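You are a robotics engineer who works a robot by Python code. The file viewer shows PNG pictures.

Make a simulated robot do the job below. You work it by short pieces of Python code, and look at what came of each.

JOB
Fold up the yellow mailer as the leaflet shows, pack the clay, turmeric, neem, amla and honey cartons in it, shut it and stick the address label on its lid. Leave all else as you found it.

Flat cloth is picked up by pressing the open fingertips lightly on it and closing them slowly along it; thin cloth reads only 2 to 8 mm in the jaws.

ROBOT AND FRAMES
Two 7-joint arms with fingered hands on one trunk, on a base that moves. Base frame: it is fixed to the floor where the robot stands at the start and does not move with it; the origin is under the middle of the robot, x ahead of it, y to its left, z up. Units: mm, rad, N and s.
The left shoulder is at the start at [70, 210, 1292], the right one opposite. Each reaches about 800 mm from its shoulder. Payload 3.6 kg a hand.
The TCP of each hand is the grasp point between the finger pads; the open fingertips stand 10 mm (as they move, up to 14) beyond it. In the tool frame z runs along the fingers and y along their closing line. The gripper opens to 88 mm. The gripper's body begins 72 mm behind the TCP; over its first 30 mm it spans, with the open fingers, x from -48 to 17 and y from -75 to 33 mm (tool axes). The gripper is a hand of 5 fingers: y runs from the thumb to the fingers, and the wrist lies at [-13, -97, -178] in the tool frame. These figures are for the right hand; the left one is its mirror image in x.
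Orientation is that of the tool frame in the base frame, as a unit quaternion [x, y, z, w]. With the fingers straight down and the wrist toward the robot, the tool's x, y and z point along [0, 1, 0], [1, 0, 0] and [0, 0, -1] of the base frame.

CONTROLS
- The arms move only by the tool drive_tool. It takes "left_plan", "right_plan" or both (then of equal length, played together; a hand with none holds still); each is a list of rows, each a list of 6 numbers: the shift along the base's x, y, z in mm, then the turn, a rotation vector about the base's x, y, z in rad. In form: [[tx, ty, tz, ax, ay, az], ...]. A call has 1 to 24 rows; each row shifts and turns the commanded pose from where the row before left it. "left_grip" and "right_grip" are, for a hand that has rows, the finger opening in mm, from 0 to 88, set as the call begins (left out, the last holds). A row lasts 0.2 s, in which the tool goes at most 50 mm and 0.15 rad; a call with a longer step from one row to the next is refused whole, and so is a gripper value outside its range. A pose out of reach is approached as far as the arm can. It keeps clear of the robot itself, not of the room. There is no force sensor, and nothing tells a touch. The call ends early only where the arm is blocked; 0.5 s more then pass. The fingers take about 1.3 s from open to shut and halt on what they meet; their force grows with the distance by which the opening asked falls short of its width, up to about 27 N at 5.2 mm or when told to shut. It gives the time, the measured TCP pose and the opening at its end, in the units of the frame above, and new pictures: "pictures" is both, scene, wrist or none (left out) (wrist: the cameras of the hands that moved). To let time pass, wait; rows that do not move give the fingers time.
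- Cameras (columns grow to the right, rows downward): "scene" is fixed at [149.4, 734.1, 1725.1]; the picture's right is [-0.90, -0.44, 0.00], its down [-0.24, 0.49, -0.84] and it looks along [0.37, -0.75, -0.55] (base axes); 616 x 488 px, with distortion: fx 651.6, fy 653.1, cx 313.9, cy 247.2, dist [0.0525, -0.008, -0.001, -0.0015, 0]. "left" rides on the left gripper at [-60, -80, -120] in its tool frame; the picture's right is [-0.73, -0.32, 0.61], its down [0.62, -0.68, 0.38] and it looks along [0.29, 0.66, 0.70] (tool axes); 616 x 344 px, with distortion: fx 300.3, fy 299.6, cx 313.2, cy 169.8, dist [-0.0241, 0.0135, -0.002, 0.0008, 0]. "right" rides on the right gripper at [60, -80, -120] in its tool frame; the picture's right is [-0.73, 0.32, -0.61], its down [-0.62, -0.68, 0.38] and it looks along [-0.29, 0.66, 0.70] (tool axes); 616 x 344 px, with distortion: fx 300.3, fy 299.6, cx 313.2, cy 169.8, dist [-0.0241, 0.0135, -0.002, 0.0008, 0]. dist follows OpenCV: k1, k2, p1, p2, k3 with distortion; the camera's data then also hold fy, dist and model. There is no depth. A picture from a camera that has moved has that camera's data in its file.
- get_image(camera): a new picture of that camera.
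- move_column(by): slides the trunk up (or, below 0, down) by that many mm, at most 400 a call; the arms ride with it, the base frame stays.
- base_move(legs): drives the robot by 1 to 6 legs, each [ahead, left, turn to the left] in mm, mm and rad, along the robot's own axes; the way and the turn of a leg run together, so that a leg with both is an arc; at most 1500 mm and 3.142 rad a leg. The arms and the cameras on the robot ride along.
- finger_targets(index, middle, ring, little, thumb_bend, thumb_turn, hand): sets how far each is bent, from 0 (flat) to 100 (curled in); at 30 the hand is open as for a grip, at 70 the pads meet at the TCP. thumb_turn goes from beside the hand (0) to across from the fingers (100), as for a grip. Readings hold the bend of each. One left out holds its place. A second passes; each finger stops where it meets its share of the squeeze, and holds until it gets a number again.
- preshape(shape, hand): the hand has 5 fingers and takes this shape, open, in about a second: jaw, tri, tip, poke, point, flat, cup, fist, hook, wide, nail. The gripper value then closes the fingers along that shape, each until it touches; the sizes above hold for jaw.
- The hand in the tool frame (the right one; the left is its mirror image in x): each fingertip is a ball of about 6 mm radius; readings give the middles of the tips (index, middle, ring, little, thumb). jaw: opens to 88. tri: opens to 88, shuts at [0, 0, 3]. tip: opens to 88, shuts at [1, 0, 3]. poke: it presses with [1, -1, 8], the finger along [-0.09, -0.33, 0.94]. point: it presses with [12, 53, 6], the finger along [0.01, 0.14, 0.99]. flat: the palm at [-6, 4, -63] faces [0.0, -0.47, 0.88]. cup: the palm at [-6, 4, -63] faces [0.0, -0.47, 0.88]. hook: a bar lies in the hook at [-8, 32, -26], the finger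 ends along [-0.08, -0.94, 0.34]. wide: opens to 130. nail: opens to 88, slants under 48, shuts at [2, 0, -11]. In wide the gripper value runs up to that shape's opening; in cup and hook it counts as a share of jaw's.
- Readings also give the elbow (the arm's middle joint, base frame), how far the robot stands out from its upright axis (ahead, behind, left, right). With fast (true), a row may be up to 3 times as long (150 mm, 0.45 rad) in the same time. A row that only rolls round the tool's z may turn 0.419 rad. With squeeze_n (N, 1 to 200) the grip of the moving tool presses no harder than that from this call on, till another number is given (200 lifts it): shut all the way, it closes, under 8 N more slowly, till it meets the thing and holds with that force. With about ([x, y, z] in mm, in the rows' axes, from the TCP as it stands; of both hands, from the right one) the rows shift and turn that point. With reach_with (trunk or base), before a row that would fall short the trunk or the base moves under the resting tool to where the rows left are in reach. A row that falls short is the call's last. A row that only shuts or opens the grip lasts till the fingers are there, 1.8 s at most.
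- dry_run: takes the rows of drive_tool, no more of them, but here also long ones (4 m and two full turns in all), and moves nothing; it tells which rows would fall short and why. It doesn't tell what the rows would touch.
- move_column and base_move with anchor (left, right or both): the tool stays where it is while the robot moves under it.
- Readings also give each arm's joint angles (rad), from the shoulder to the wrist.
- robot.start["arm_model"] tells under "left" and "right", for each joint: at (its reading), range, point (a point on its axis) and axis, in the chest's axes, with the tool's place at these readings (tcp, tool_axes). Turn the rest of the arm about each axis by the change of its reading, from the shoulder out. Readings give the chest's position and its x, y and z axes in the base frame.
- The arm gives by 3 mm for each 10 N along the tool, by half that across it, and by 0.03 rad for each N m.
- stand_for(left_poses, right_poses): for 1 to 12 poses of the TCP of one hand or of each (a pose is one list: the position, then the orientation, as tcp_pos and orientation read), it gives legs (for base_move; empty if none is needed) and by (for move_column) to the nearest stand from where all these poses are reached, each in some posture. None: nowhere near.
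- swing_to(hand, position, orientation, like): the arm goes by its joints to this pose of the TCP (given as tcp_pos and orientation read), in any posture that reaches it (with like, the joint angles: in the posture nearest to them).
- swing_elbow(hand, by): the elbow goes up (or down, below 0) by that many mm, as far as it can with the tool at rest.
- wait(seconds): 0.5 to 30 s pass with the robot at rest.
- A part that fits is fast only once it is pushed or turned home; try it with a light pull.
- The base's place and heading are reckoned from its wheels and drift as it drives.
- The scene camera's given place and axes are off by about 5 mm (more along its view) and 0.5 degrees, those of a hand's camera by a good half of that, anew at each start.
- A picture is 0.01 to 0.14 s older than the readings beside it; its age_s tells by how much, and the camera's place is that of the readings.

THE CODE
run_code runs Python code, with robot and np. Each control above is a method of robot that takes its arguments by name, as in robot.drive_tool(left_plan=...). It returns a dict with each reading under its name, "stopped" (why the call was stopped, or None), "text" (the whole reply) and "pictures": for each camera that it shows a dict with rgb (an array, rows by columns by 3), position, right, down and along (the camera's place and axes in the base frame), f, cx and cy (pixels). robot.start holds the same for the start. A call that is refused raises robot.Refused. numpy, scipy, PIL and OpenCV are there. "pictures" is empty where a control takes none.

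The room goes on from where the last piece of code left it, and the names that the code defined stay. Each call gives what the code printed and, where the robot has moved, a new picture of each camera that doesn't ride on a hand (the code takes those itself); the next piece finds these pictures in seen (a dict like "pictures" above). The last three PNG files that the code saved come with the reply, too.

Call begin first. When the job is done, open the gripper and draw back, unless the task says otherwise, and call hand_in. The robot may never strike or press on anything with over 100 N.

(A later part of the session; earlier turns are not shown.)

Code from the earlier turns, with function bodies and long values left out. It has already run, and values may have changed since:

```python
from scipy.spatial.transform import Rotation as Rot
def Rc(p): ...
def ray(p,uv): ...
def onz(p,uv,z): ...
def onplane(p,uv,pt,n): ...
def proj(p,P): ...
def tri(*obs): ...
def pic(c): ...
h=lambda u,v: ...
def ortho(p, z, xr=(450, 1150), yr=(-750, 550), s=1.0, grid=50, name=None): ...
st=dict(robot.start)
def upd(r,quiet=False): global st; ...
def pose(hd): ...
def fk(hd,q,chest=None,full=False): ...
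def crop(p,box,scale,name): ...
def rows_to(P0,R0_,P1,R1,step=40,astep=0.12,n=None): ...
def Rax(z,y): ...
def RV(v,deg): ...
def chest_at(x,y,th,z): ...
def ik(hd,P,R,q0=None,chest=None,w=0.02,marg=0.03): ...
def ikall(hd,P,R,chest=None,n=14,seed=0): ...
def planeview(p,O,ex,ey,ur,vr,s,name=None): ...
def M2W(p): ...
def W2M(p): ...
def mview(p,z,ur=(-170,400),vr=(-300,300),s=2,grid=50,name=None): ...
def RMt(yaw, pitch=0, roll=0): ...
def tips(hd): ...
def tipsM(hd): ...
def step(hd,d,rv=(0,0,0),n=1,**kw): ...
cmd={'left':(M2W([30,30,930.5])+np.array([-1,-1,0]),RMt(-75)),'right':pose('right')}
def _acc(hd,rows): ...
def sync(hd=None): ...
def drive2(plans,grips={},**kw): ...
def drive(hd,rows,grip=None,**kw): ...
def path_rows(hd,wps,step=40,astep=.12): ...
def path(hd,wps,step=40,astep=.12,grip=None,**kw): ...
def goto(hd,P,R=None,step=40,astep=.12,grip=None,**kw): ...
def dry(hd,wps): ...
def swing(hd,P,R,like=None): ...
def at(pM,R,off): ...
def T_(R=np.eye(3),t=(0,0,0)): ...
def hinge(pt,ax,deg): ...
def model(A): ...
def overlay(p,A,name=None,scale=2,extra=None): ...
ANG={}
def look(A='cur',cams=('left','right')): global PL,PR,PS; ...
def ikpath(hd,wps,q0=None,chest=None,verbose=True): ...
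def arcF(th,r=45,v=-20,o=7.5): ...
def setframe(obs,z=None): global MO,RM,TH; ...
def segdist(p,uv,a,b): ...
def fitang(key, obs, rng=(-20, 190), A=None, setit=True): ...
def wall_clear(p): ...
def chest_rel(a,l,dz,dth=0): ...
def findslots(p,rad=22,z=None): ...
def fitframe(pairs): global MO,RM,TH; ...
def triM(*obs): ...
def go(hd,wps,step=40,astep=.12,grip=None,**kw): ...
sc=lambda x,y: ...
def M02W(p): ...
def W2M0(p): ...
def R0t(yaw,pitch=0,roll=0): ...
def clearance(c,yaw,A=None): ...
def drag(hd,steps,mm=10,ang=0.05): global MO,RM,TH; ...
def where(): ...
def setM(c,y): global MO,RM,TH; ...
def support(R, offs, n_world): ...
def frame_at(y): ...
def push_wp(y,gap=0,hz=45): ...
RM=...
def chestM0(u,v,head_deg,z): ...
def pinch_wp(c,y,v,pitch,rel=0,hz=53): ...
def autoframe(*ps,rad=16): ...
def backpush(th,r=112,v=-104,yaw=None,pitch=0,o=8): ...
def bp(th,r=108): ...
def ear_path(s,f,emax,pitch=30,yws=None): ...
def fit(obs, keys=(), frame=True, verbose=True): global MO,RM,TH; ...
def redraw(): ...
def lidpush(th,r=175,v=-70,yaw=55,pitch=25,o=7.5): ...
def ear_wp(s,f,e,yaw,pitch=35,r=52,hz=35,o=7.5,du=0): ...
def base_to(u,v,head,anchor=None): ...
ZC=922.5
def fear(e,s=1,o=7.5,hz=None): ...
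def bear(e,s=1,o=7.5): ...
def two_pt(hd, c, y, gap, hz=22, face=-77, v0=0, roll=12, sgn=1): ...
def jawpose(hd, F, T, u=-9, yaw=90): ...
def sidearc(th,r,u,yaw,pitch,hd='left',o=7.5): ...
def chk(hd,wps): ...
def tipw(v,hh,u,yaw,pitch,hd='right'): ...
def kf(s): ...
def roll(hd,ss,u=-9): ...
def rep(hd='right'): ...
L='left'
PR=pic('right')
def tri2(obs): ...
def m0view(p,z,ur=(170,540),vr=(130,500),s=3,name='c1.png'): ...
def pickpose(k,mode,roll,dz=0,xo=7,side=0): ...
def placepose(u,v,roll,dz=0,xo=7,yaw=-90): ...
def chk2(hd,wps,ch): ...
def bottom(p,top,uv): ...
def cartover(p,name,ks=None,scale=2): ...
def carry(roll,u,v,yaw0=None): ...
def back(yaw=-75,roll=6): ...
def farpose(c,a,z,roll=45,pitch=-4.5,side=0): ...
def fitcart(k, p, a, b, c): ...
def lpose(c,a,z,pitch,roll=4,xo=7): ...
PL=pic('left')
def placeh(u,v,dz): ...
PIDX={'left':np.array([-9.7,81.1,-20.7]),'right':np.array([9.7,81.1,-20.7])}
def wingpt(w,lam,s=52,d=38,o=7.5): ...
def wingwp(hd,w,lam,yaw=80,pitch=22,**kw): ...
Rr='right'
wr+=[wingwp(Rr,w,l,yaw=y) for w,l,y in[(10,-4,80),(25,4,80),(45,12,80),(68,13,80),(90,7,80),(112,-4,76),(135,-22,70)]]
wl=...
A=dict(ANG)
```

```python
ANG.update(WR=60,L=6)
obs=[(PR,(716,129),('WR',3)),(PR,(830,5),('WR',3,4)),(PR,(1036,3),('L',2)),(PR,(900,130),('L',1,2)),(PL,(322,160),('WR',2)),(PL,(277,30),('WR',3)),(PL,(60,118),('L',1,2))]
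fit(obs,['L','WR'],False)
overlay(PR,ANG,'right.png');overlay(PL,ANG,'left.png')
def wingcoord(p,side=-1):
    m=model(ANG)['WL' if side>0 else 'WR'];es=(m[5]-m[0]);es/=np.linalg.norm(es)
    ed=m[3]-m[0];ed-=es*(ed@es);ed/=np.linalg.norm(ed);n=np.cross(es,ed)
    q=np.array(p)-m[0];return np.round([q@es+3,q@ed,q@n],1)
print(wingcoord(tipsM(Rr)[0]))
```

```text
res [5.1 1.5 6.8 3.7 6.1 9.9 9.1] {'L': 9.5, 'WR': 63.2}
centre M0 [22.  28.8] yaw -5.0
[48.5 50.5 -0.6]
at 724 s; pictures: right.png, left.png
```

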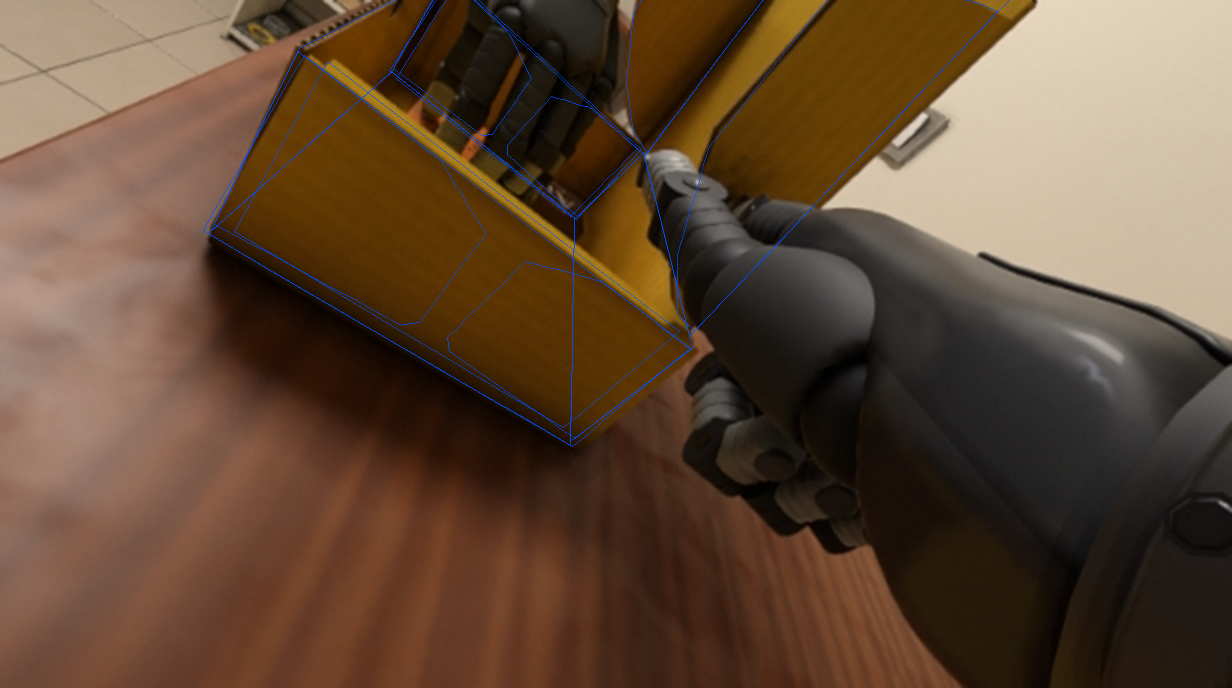

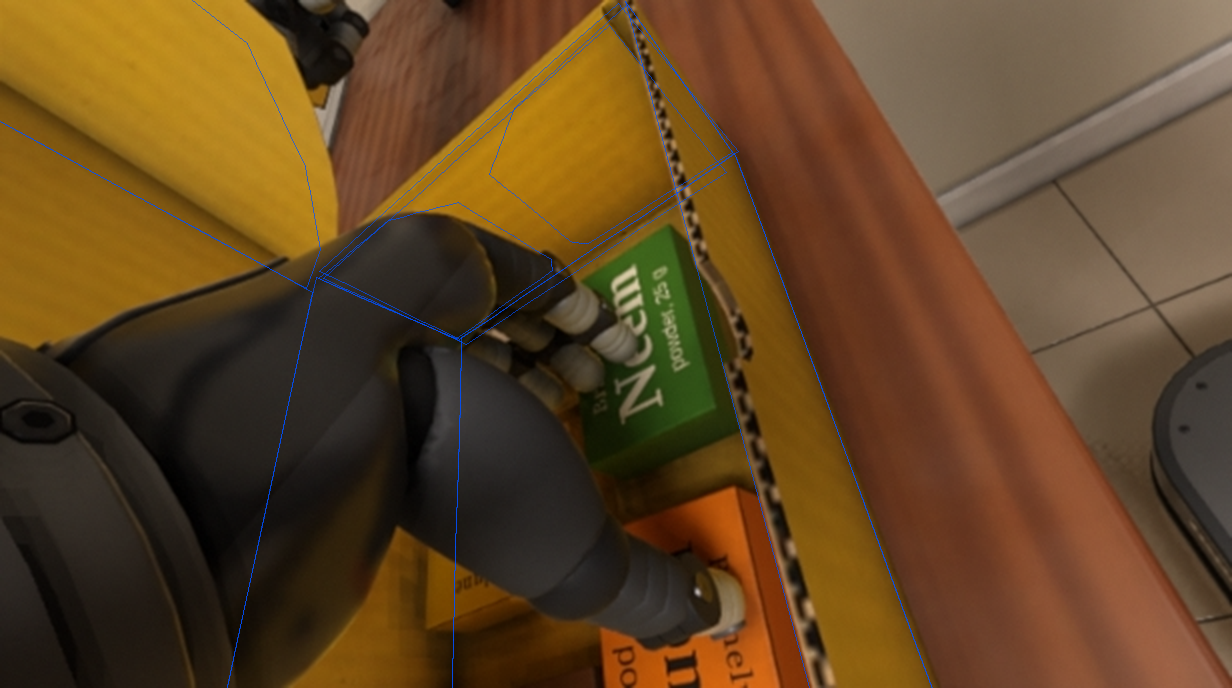

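```python
P,R=pose(Rr);print(((np.array(tips(Rr))-P)@R).round(1),st['right_bend'])
print(RM.T@Rot.from_matrix(R@cmd[Rr][1].T).as_rotvec())
P,R=pose(L);print(RM.T@Rot.from_matrix(R@cmd[L][1].T).as_rotvec())
PS=pic('scene')
im=overlay(PS,ANG,None,scale=6);im.crop((130*6,140*6,330*6,330*6)).save('s.png')
crop(PR,(300,0,540,200),5,'c.png')
```

```text
[[ 15.6  78.5 -18.6]
 [ -8.4  -6.2 -48. ]
 [-21.2  -7.8 -53.4]
 [-33.3  -9.1 -56. ]
 [ 34.2  46.9 -39. ]] [0.0, 100.0, 100.0, 100.0, 33.0, 31.0]
[ 0.003  0.006 -0.008]
[-0.007 -0.006  0.002]
at 726 s; pictures: s.png, c.png
```

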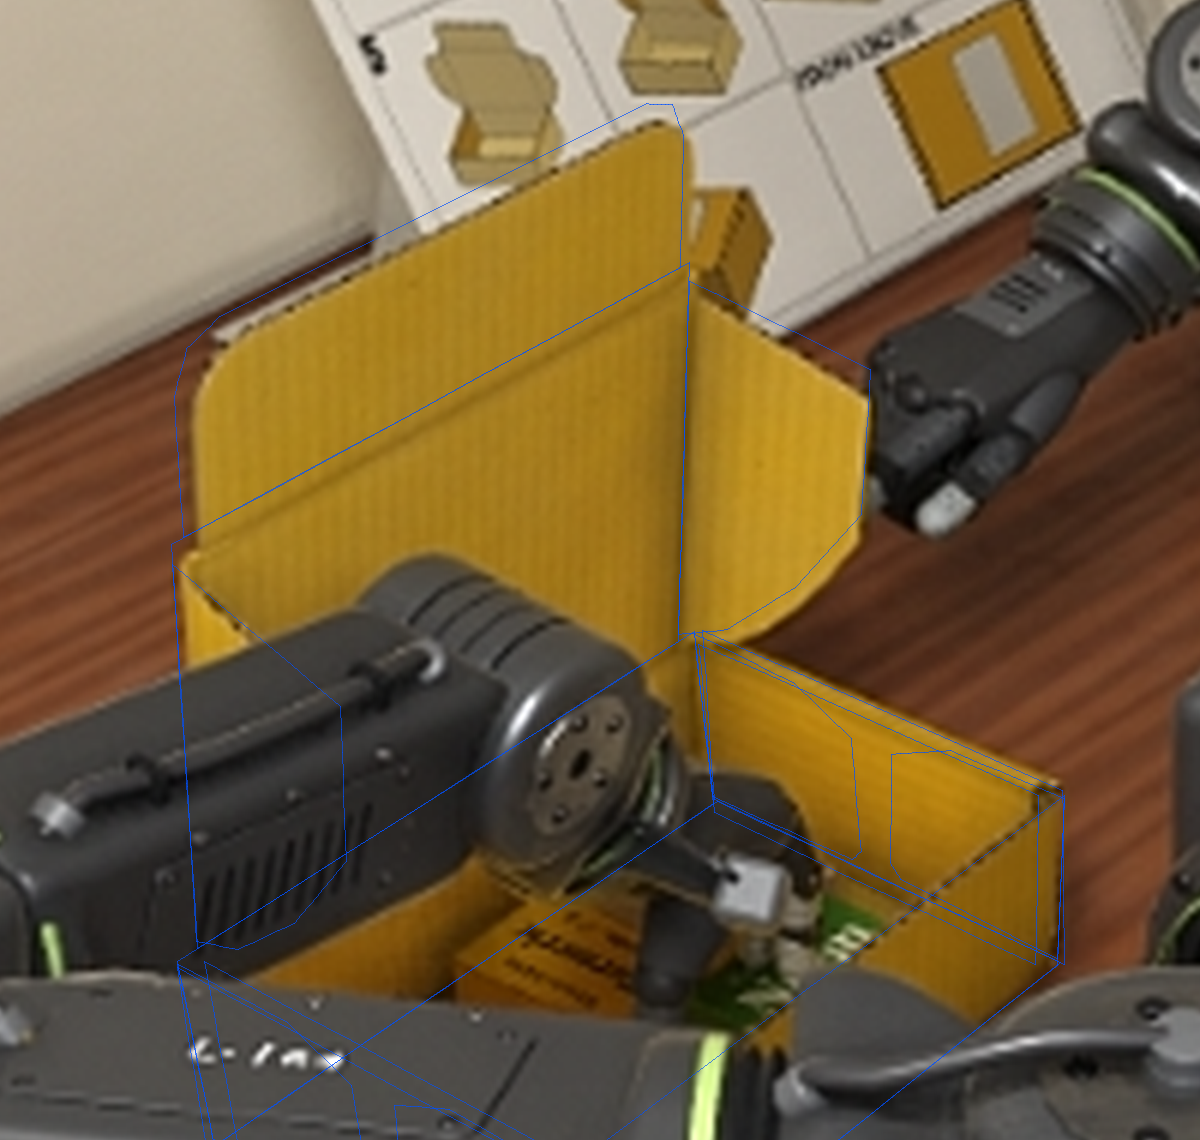

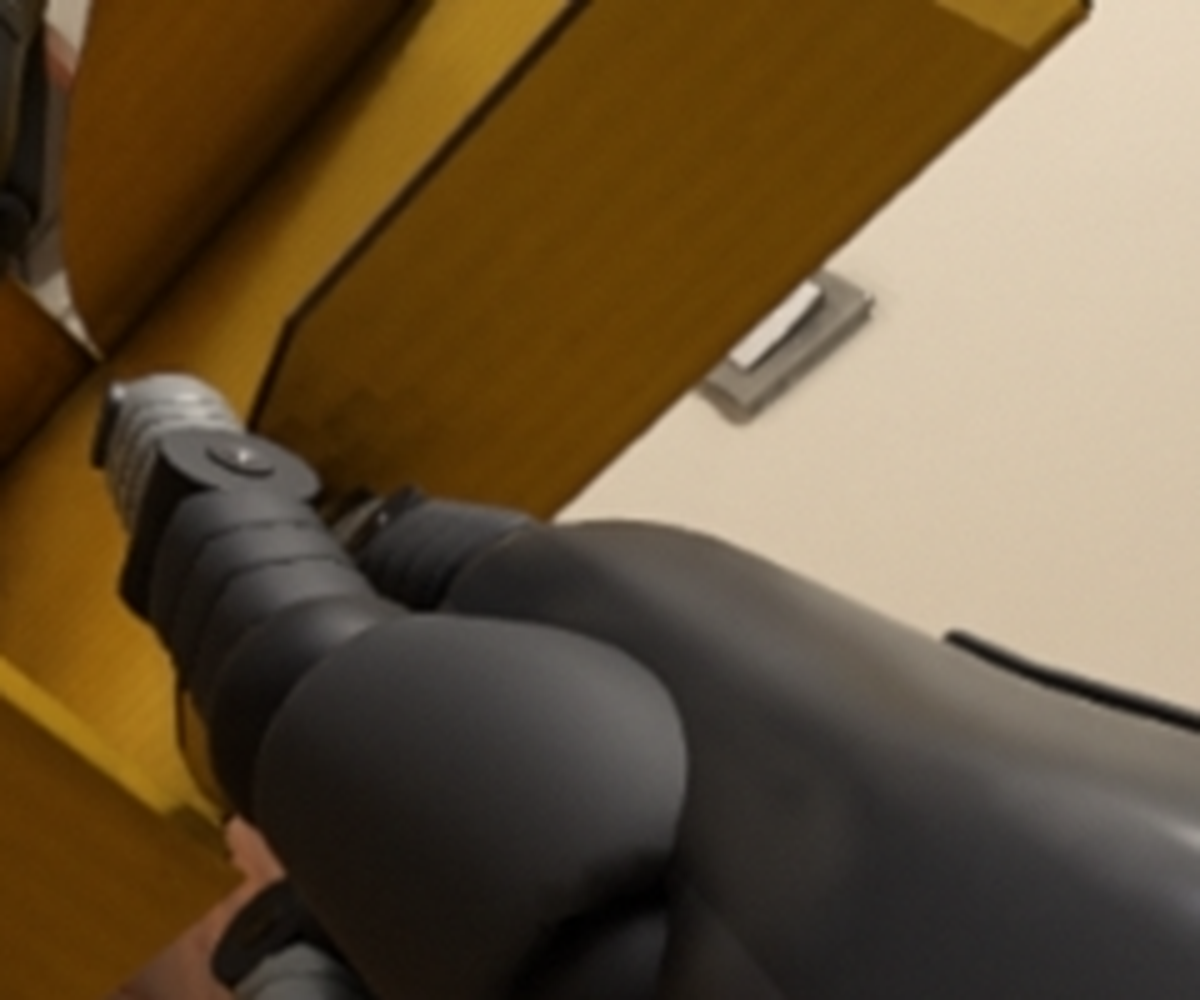

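```python
go(Rr,[wingwp(Rr,78,6,s=55),wingwp(Rr,90,2,s=57),wingwp(Rr,105,-3,yaw=77,s=57)],step=6,astep=.05)
rep(Rr);rep(L)
P,R=pose(Rr);print(((np.array(tips(Rr))-P)@R).round(1)[0])
A=dict(ANG);A.update(WR=100,L=0)
look(A)
```

```text
every row is in reach
33.0 idx [  49.2 -109.6  126.3] mid [  40.9 -199.2  124.3] th [  11.  -138.5  136. ] off [-0.6 -0.6  1.8]
66.6 idx [-30.2 -40.7  27.5] mid [-16.1 -38.5  27.5] th [-45.1  36.7  26.9] off [ 0.3 -3.   5.3]
[  3.3  77.1 -16. ]
at 728 s; pictures: scene, left.png, right.png
```

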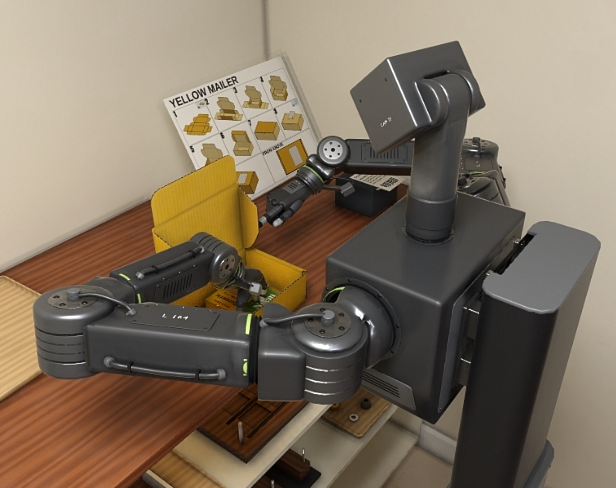

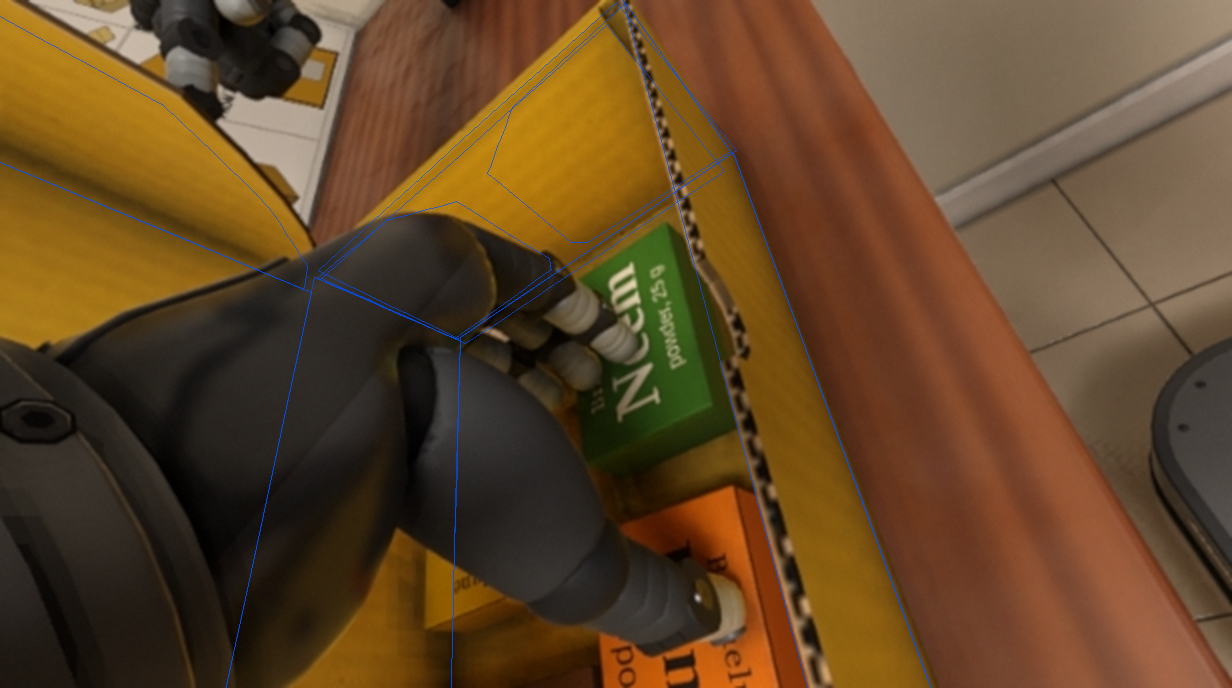

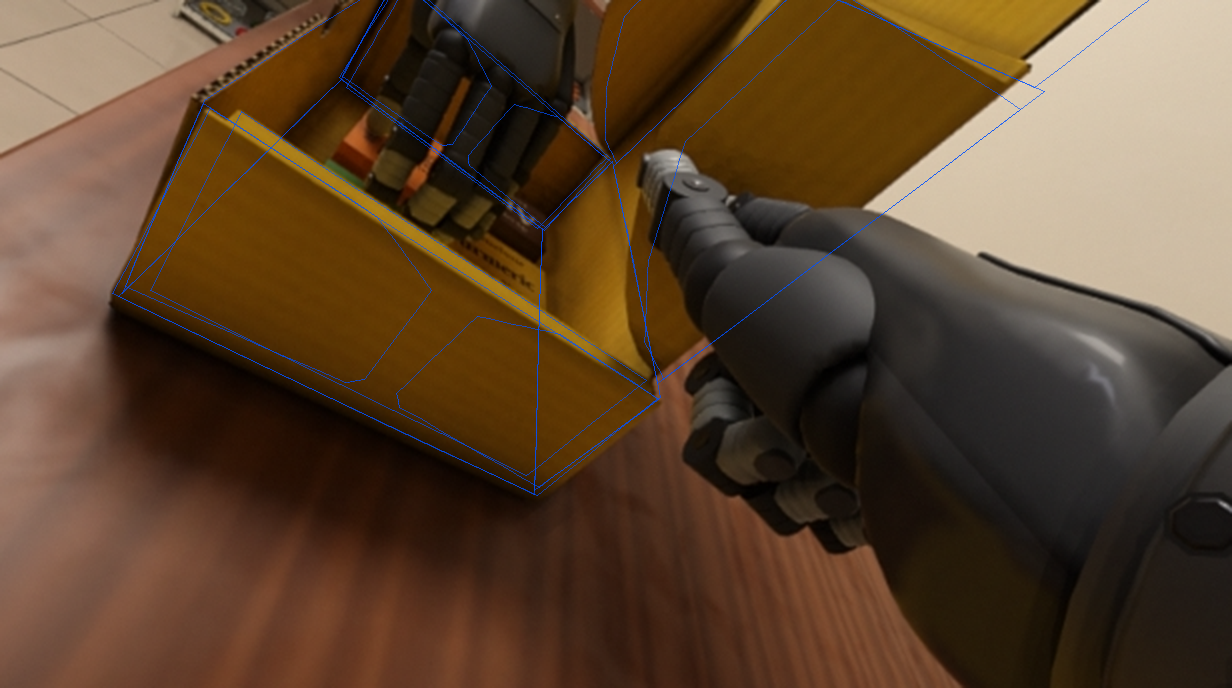

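```python
ANG.update(WR=95,L=5)
obs=[(PR,(112,304),(-78.5,-119.5,-1.5)),(PR,(540,498),(78.5,-119.5,-1.5)),(PR,(194,97),('F',2)),(PR,(1031,69),('L',2)),(PR,(880,190),('L',1,2)),(PR,(720,52),('WR',3,4)),(PR,(630,310),('WR',1)),
 (PL,(182,93),('WR',3)),(PL,(60,28),('WR',3,4)),(PL,(262,178),('WR',2)),(PL,(40,160),('L',1,2)),(PL,(690,230),('F',2,3)),(PL,(815,680),('F',2,3))]
fit(obs,['L','WR'],True)
overlay(PR,ANG,'right.png');overlay(PL,ANG,'left.png')
print(wingcoord(tipsM(Rr)[0]))
```

```text
res [ 4.8  4.9  1.9  1.1  0.3  4.8 10.   0.9  1.1  8.7  1.4  1.7  1.3] {'L': 2.5, 'WR': 99.0}
centre M0 [19.3 30.3] yaw -5.2
[55.1 28.   7.1]
at 728 s; pictures: right.png, left.png
```

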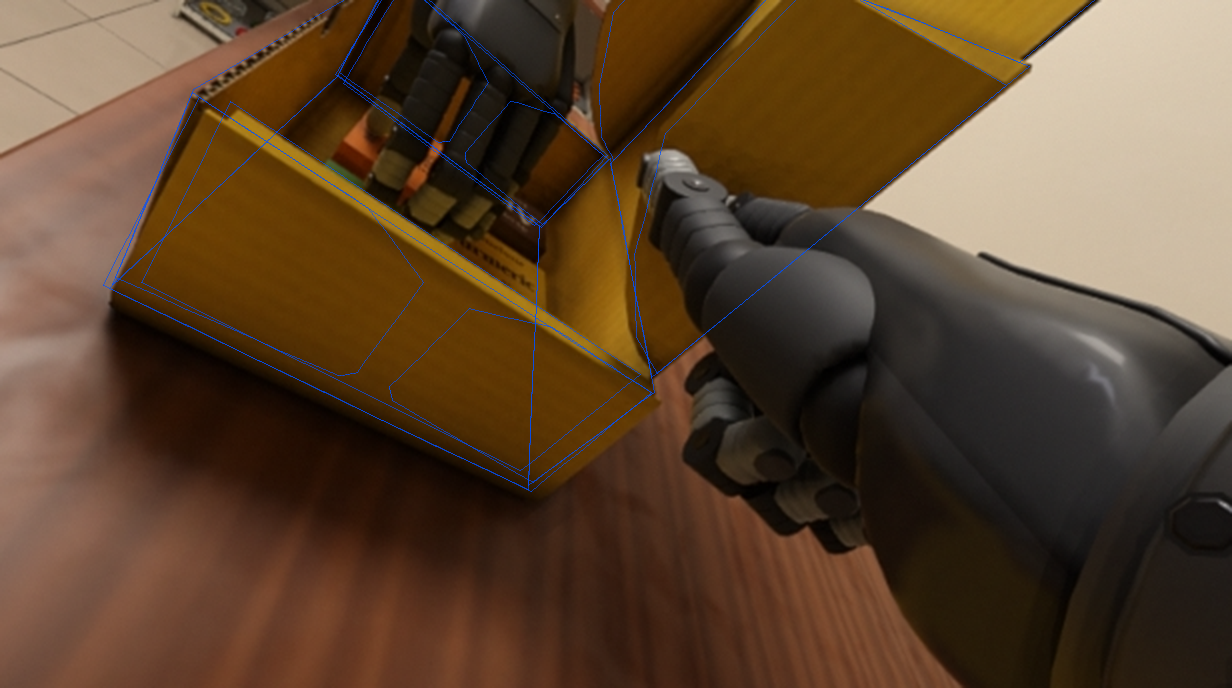

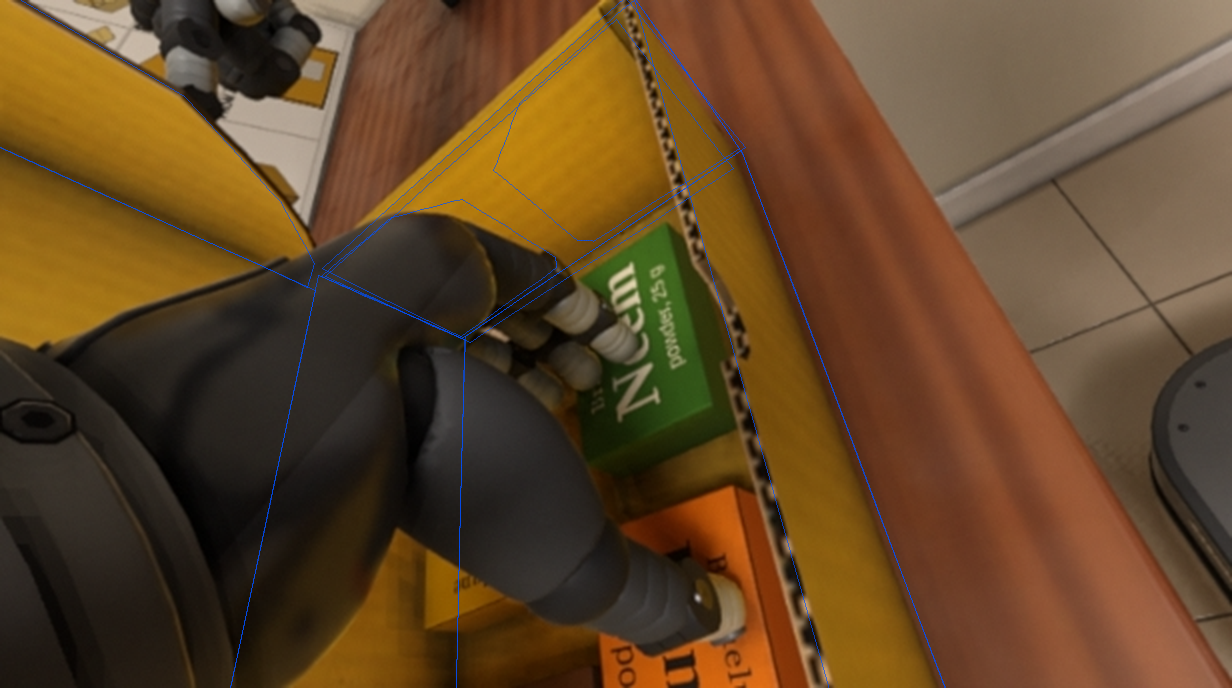

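```python
setM((22,28.5),-5.0)
go(Rr,[wingwp(Rr,116,-6,yaw=75,s=55,d=36),wingwp(Rr,130,-16,yaw=71,s=54,d=36)],step=6,astep=.05)
rep(Rr);rep(L)
P,R=pose(Rr);print(((np.array(tips(Rr))-P)@R).round(1)[0])
A=dict(ANG);A.update(WR=125,L=-12)
look(A)
```

```text
every row is in reach
25.7 idx [ 52.3 -88.  135.6] mid [  50.1 -183.   126. ] th [  26.7 -119.6  138.2] off [-1.1  0.2  1.8]
66.5 idx [-30.1 -40.7  28.3] mid [-17.5 -38.   27.1] th [-45.4  35.3  27.2] off [ 0.4 -3.3  5.8]
[ 20.1  81.1 -21.9]
at 730 s; pictures: scene, left.png, right.png
```

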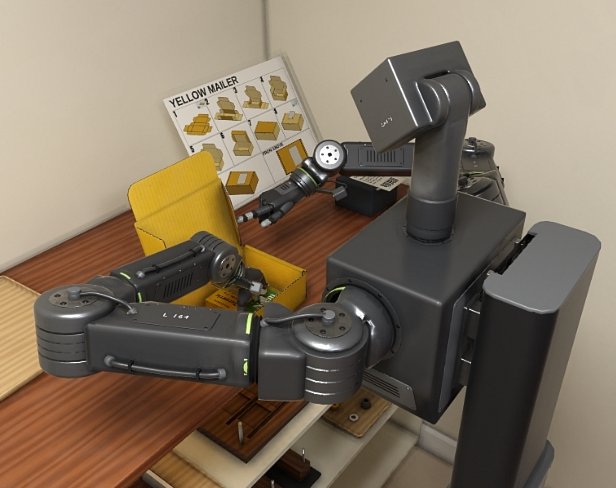

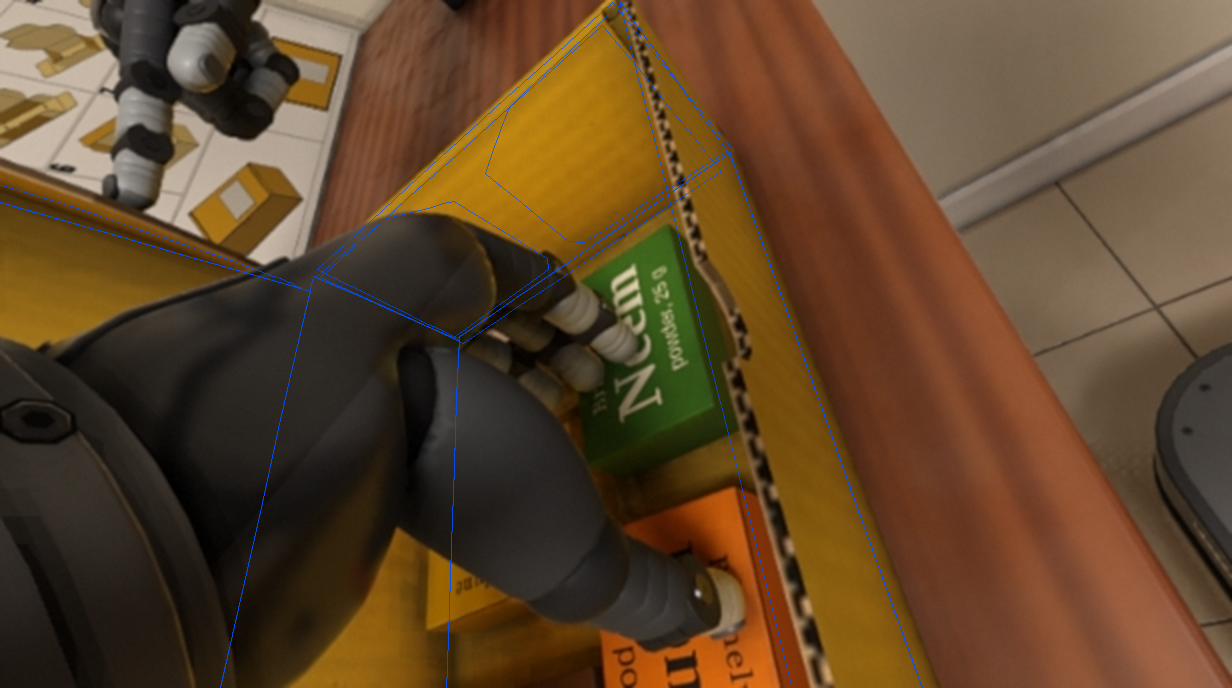

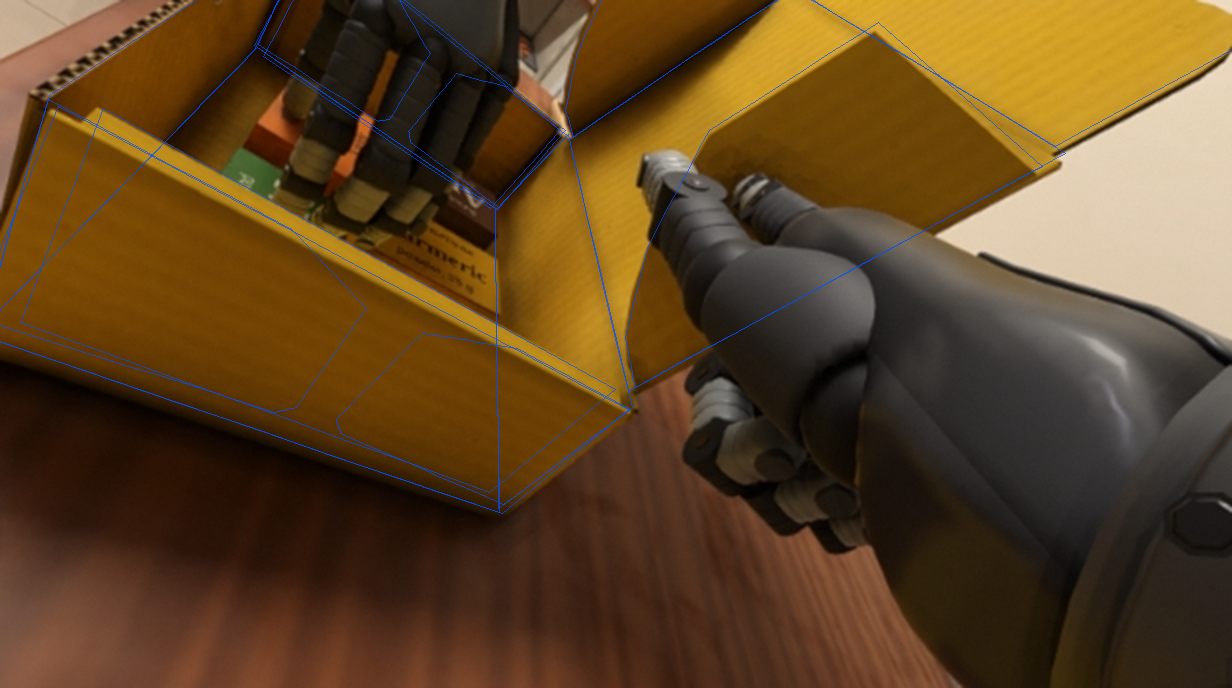

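```python
go(Rr,[at([71,-85,ZC+132.5],RMt(66,22),PIDX[Rr])],step=4,astep=.03)
rep(Rr);rep(L)
P,R=pose(Rr);print(((np.array(tips(Rr))-P)@R).round(1)[0])
A=dict(ANG);A.update(WR=134,L=-16)
look(A,cams=('left','right'))
```

```text
every row is in reach
35.1 idx [ 76.2 -86.3 144. ] mid [  50.1 -176.3  125.5] th [  32.5 -111.1  137.5] off [-0.2 -0.4  0.6]
65.0 idx [-29.8 -41.   27.9] mid [-16.7 -37.5  27.6] th [-45.4  35.2  28.2] off [ 0.7 -3.5  5.5]
[  4.3  86.7 -29.6]
at 731 s; pictures: scene, left.png, right.png
```

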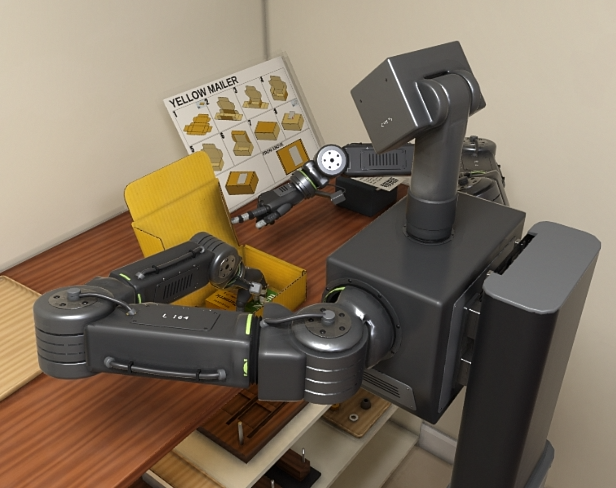

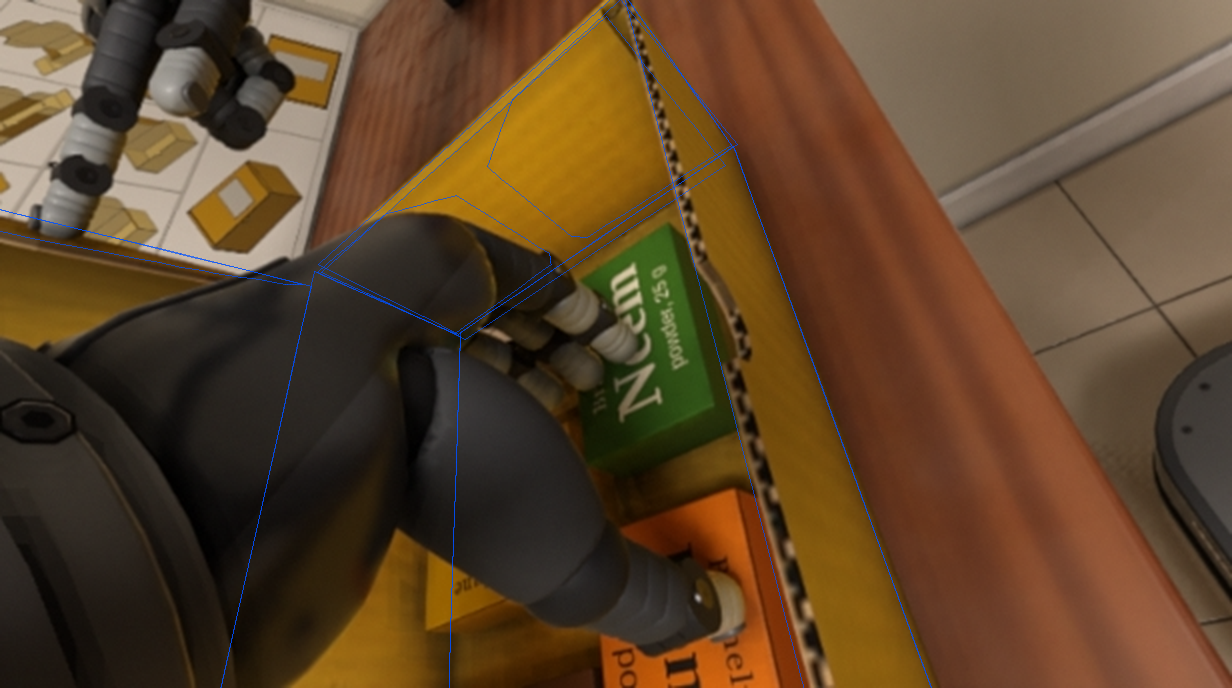

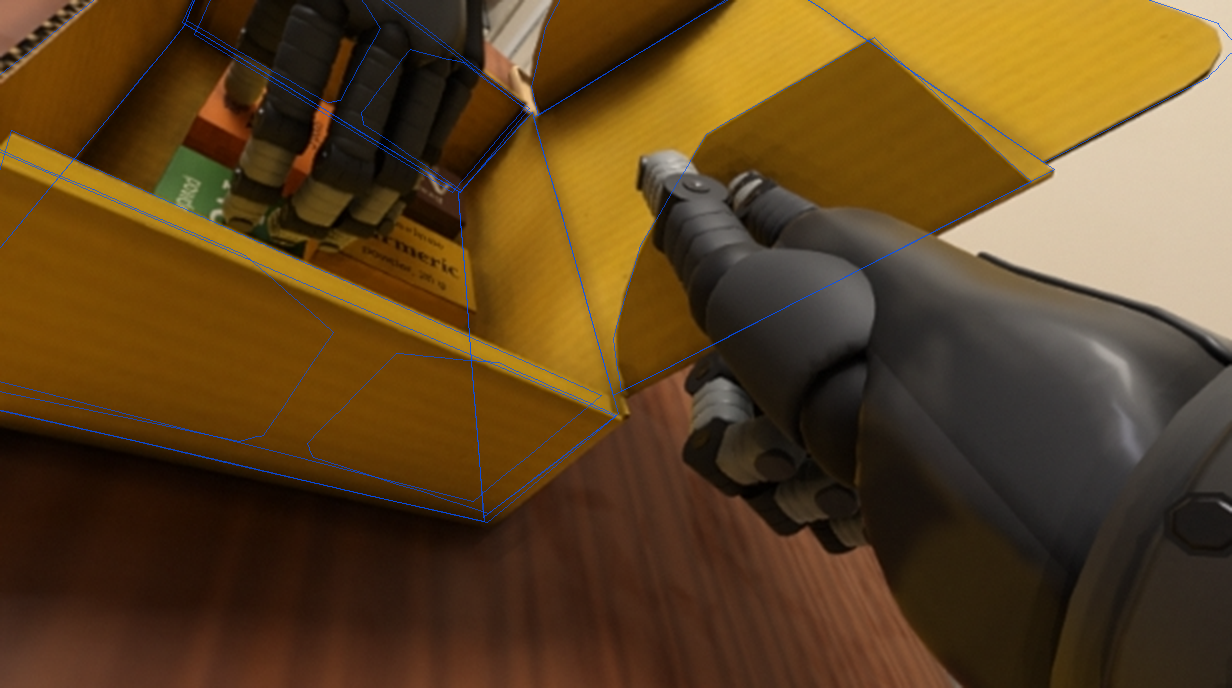

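```python
wps=[wingwp(Rr,124,-13,yaw=70),wingwp(Rr,110,-6,yaw=74),wingwp(Rr,90,-2,yaw=78),wingwp(Rr,60,-2,yaw=80)]
go(Rr,wps,step=8,astep=.05)
rep(Rr);rep(L)
ANG.update(WR=92,L=-4)
look()
```

```text
every row is in reach
30.3 idx [  51.1 -132.3  126.1] mid [  53.5 -224.8  117.8] th [  20.9 -165.6  129.6] off [-1.2  1.7  1.3]
66.3 idx [-29.8 -41.1  27.9] mid [-16.8 -37.6  27.6] th [-45.5  37.3  26.8] off [ 0.7 -3.6  5.5]
at 734 s; pictures: scene, left.png, right.png
```

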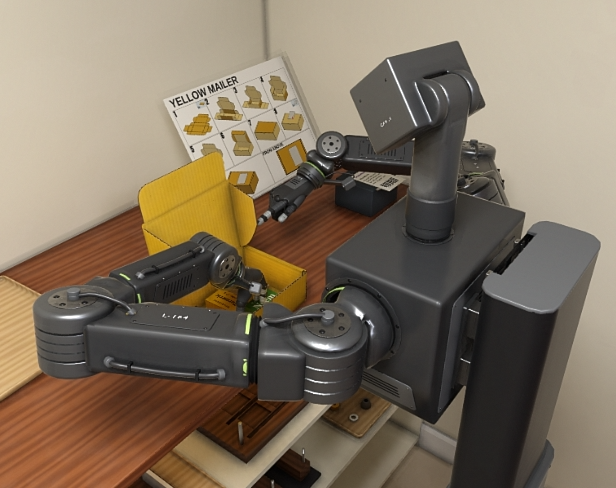

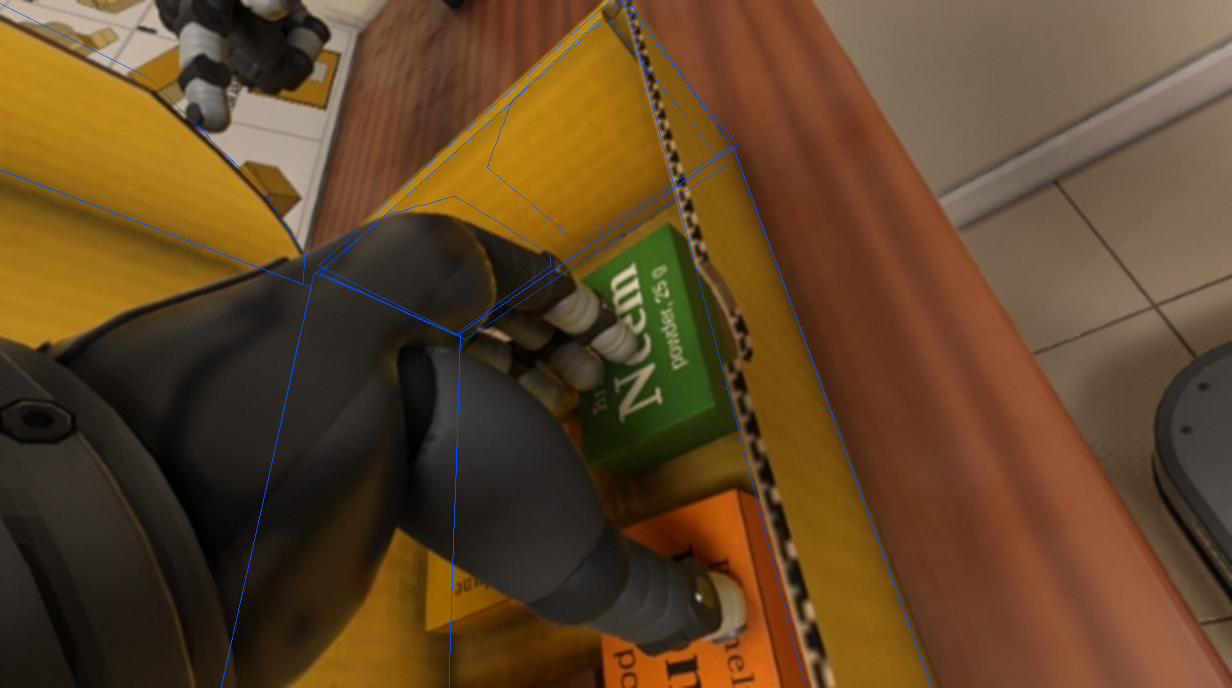

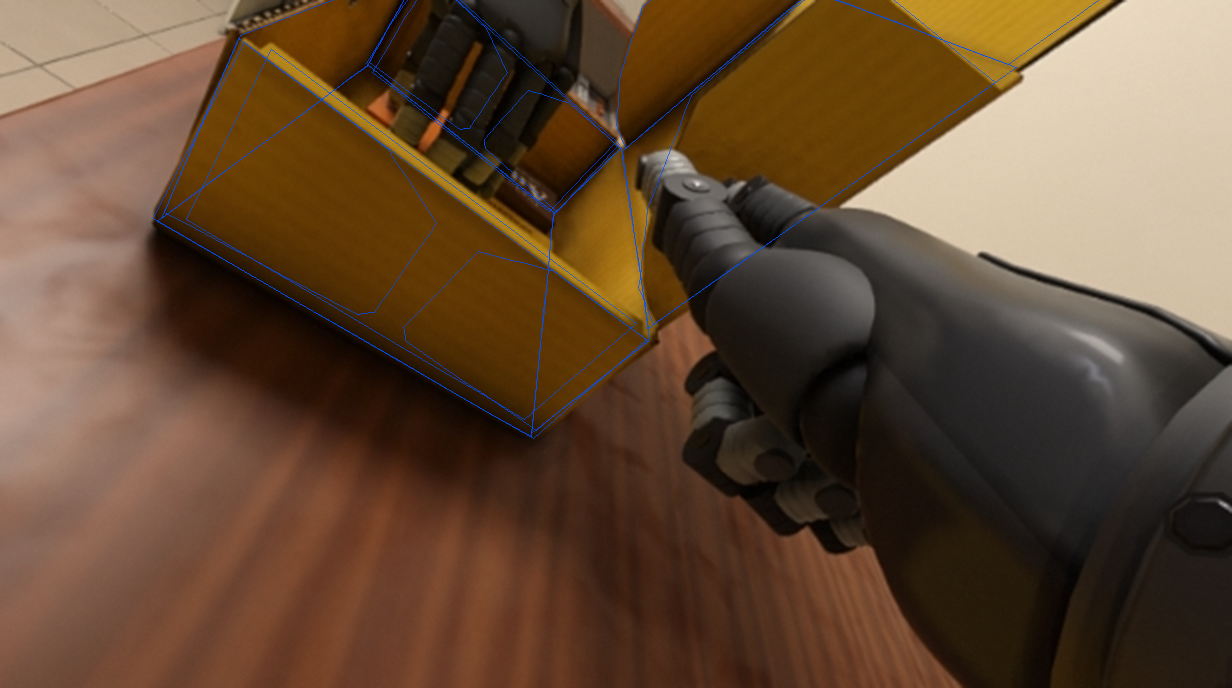

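```python
step(L,[0,0,16],n=4)
go(L,[(M2W([-50,10,ZC+125]),RMt(-76)),(M2W([-70,200,ZC+150]),RMt(-70,12))],step=30,astep=.1)
go(Rr,[at([30,-200,ZC+135],RMt(78,22),PIDX[Rr])],step=30)
print({k:v for k,v in st.items() if 'chest' in k or 'stand' in k or 'base' in k or 'column' in k})
look()
```

```text
every row is in reach
every row is in reach
{'stands out': [508.0, 267.0, 580.0, 570.0], 'chest position': [290.1, -2.8, 1186.6], 'chest axes': [[0.9831, -0.1828, -0.0017], [0.1828, 0.9831, 0.0003], [0.0017, -0.0006, 1.0]]}
at 739 s; pictures: scene, left.png, right.png
```

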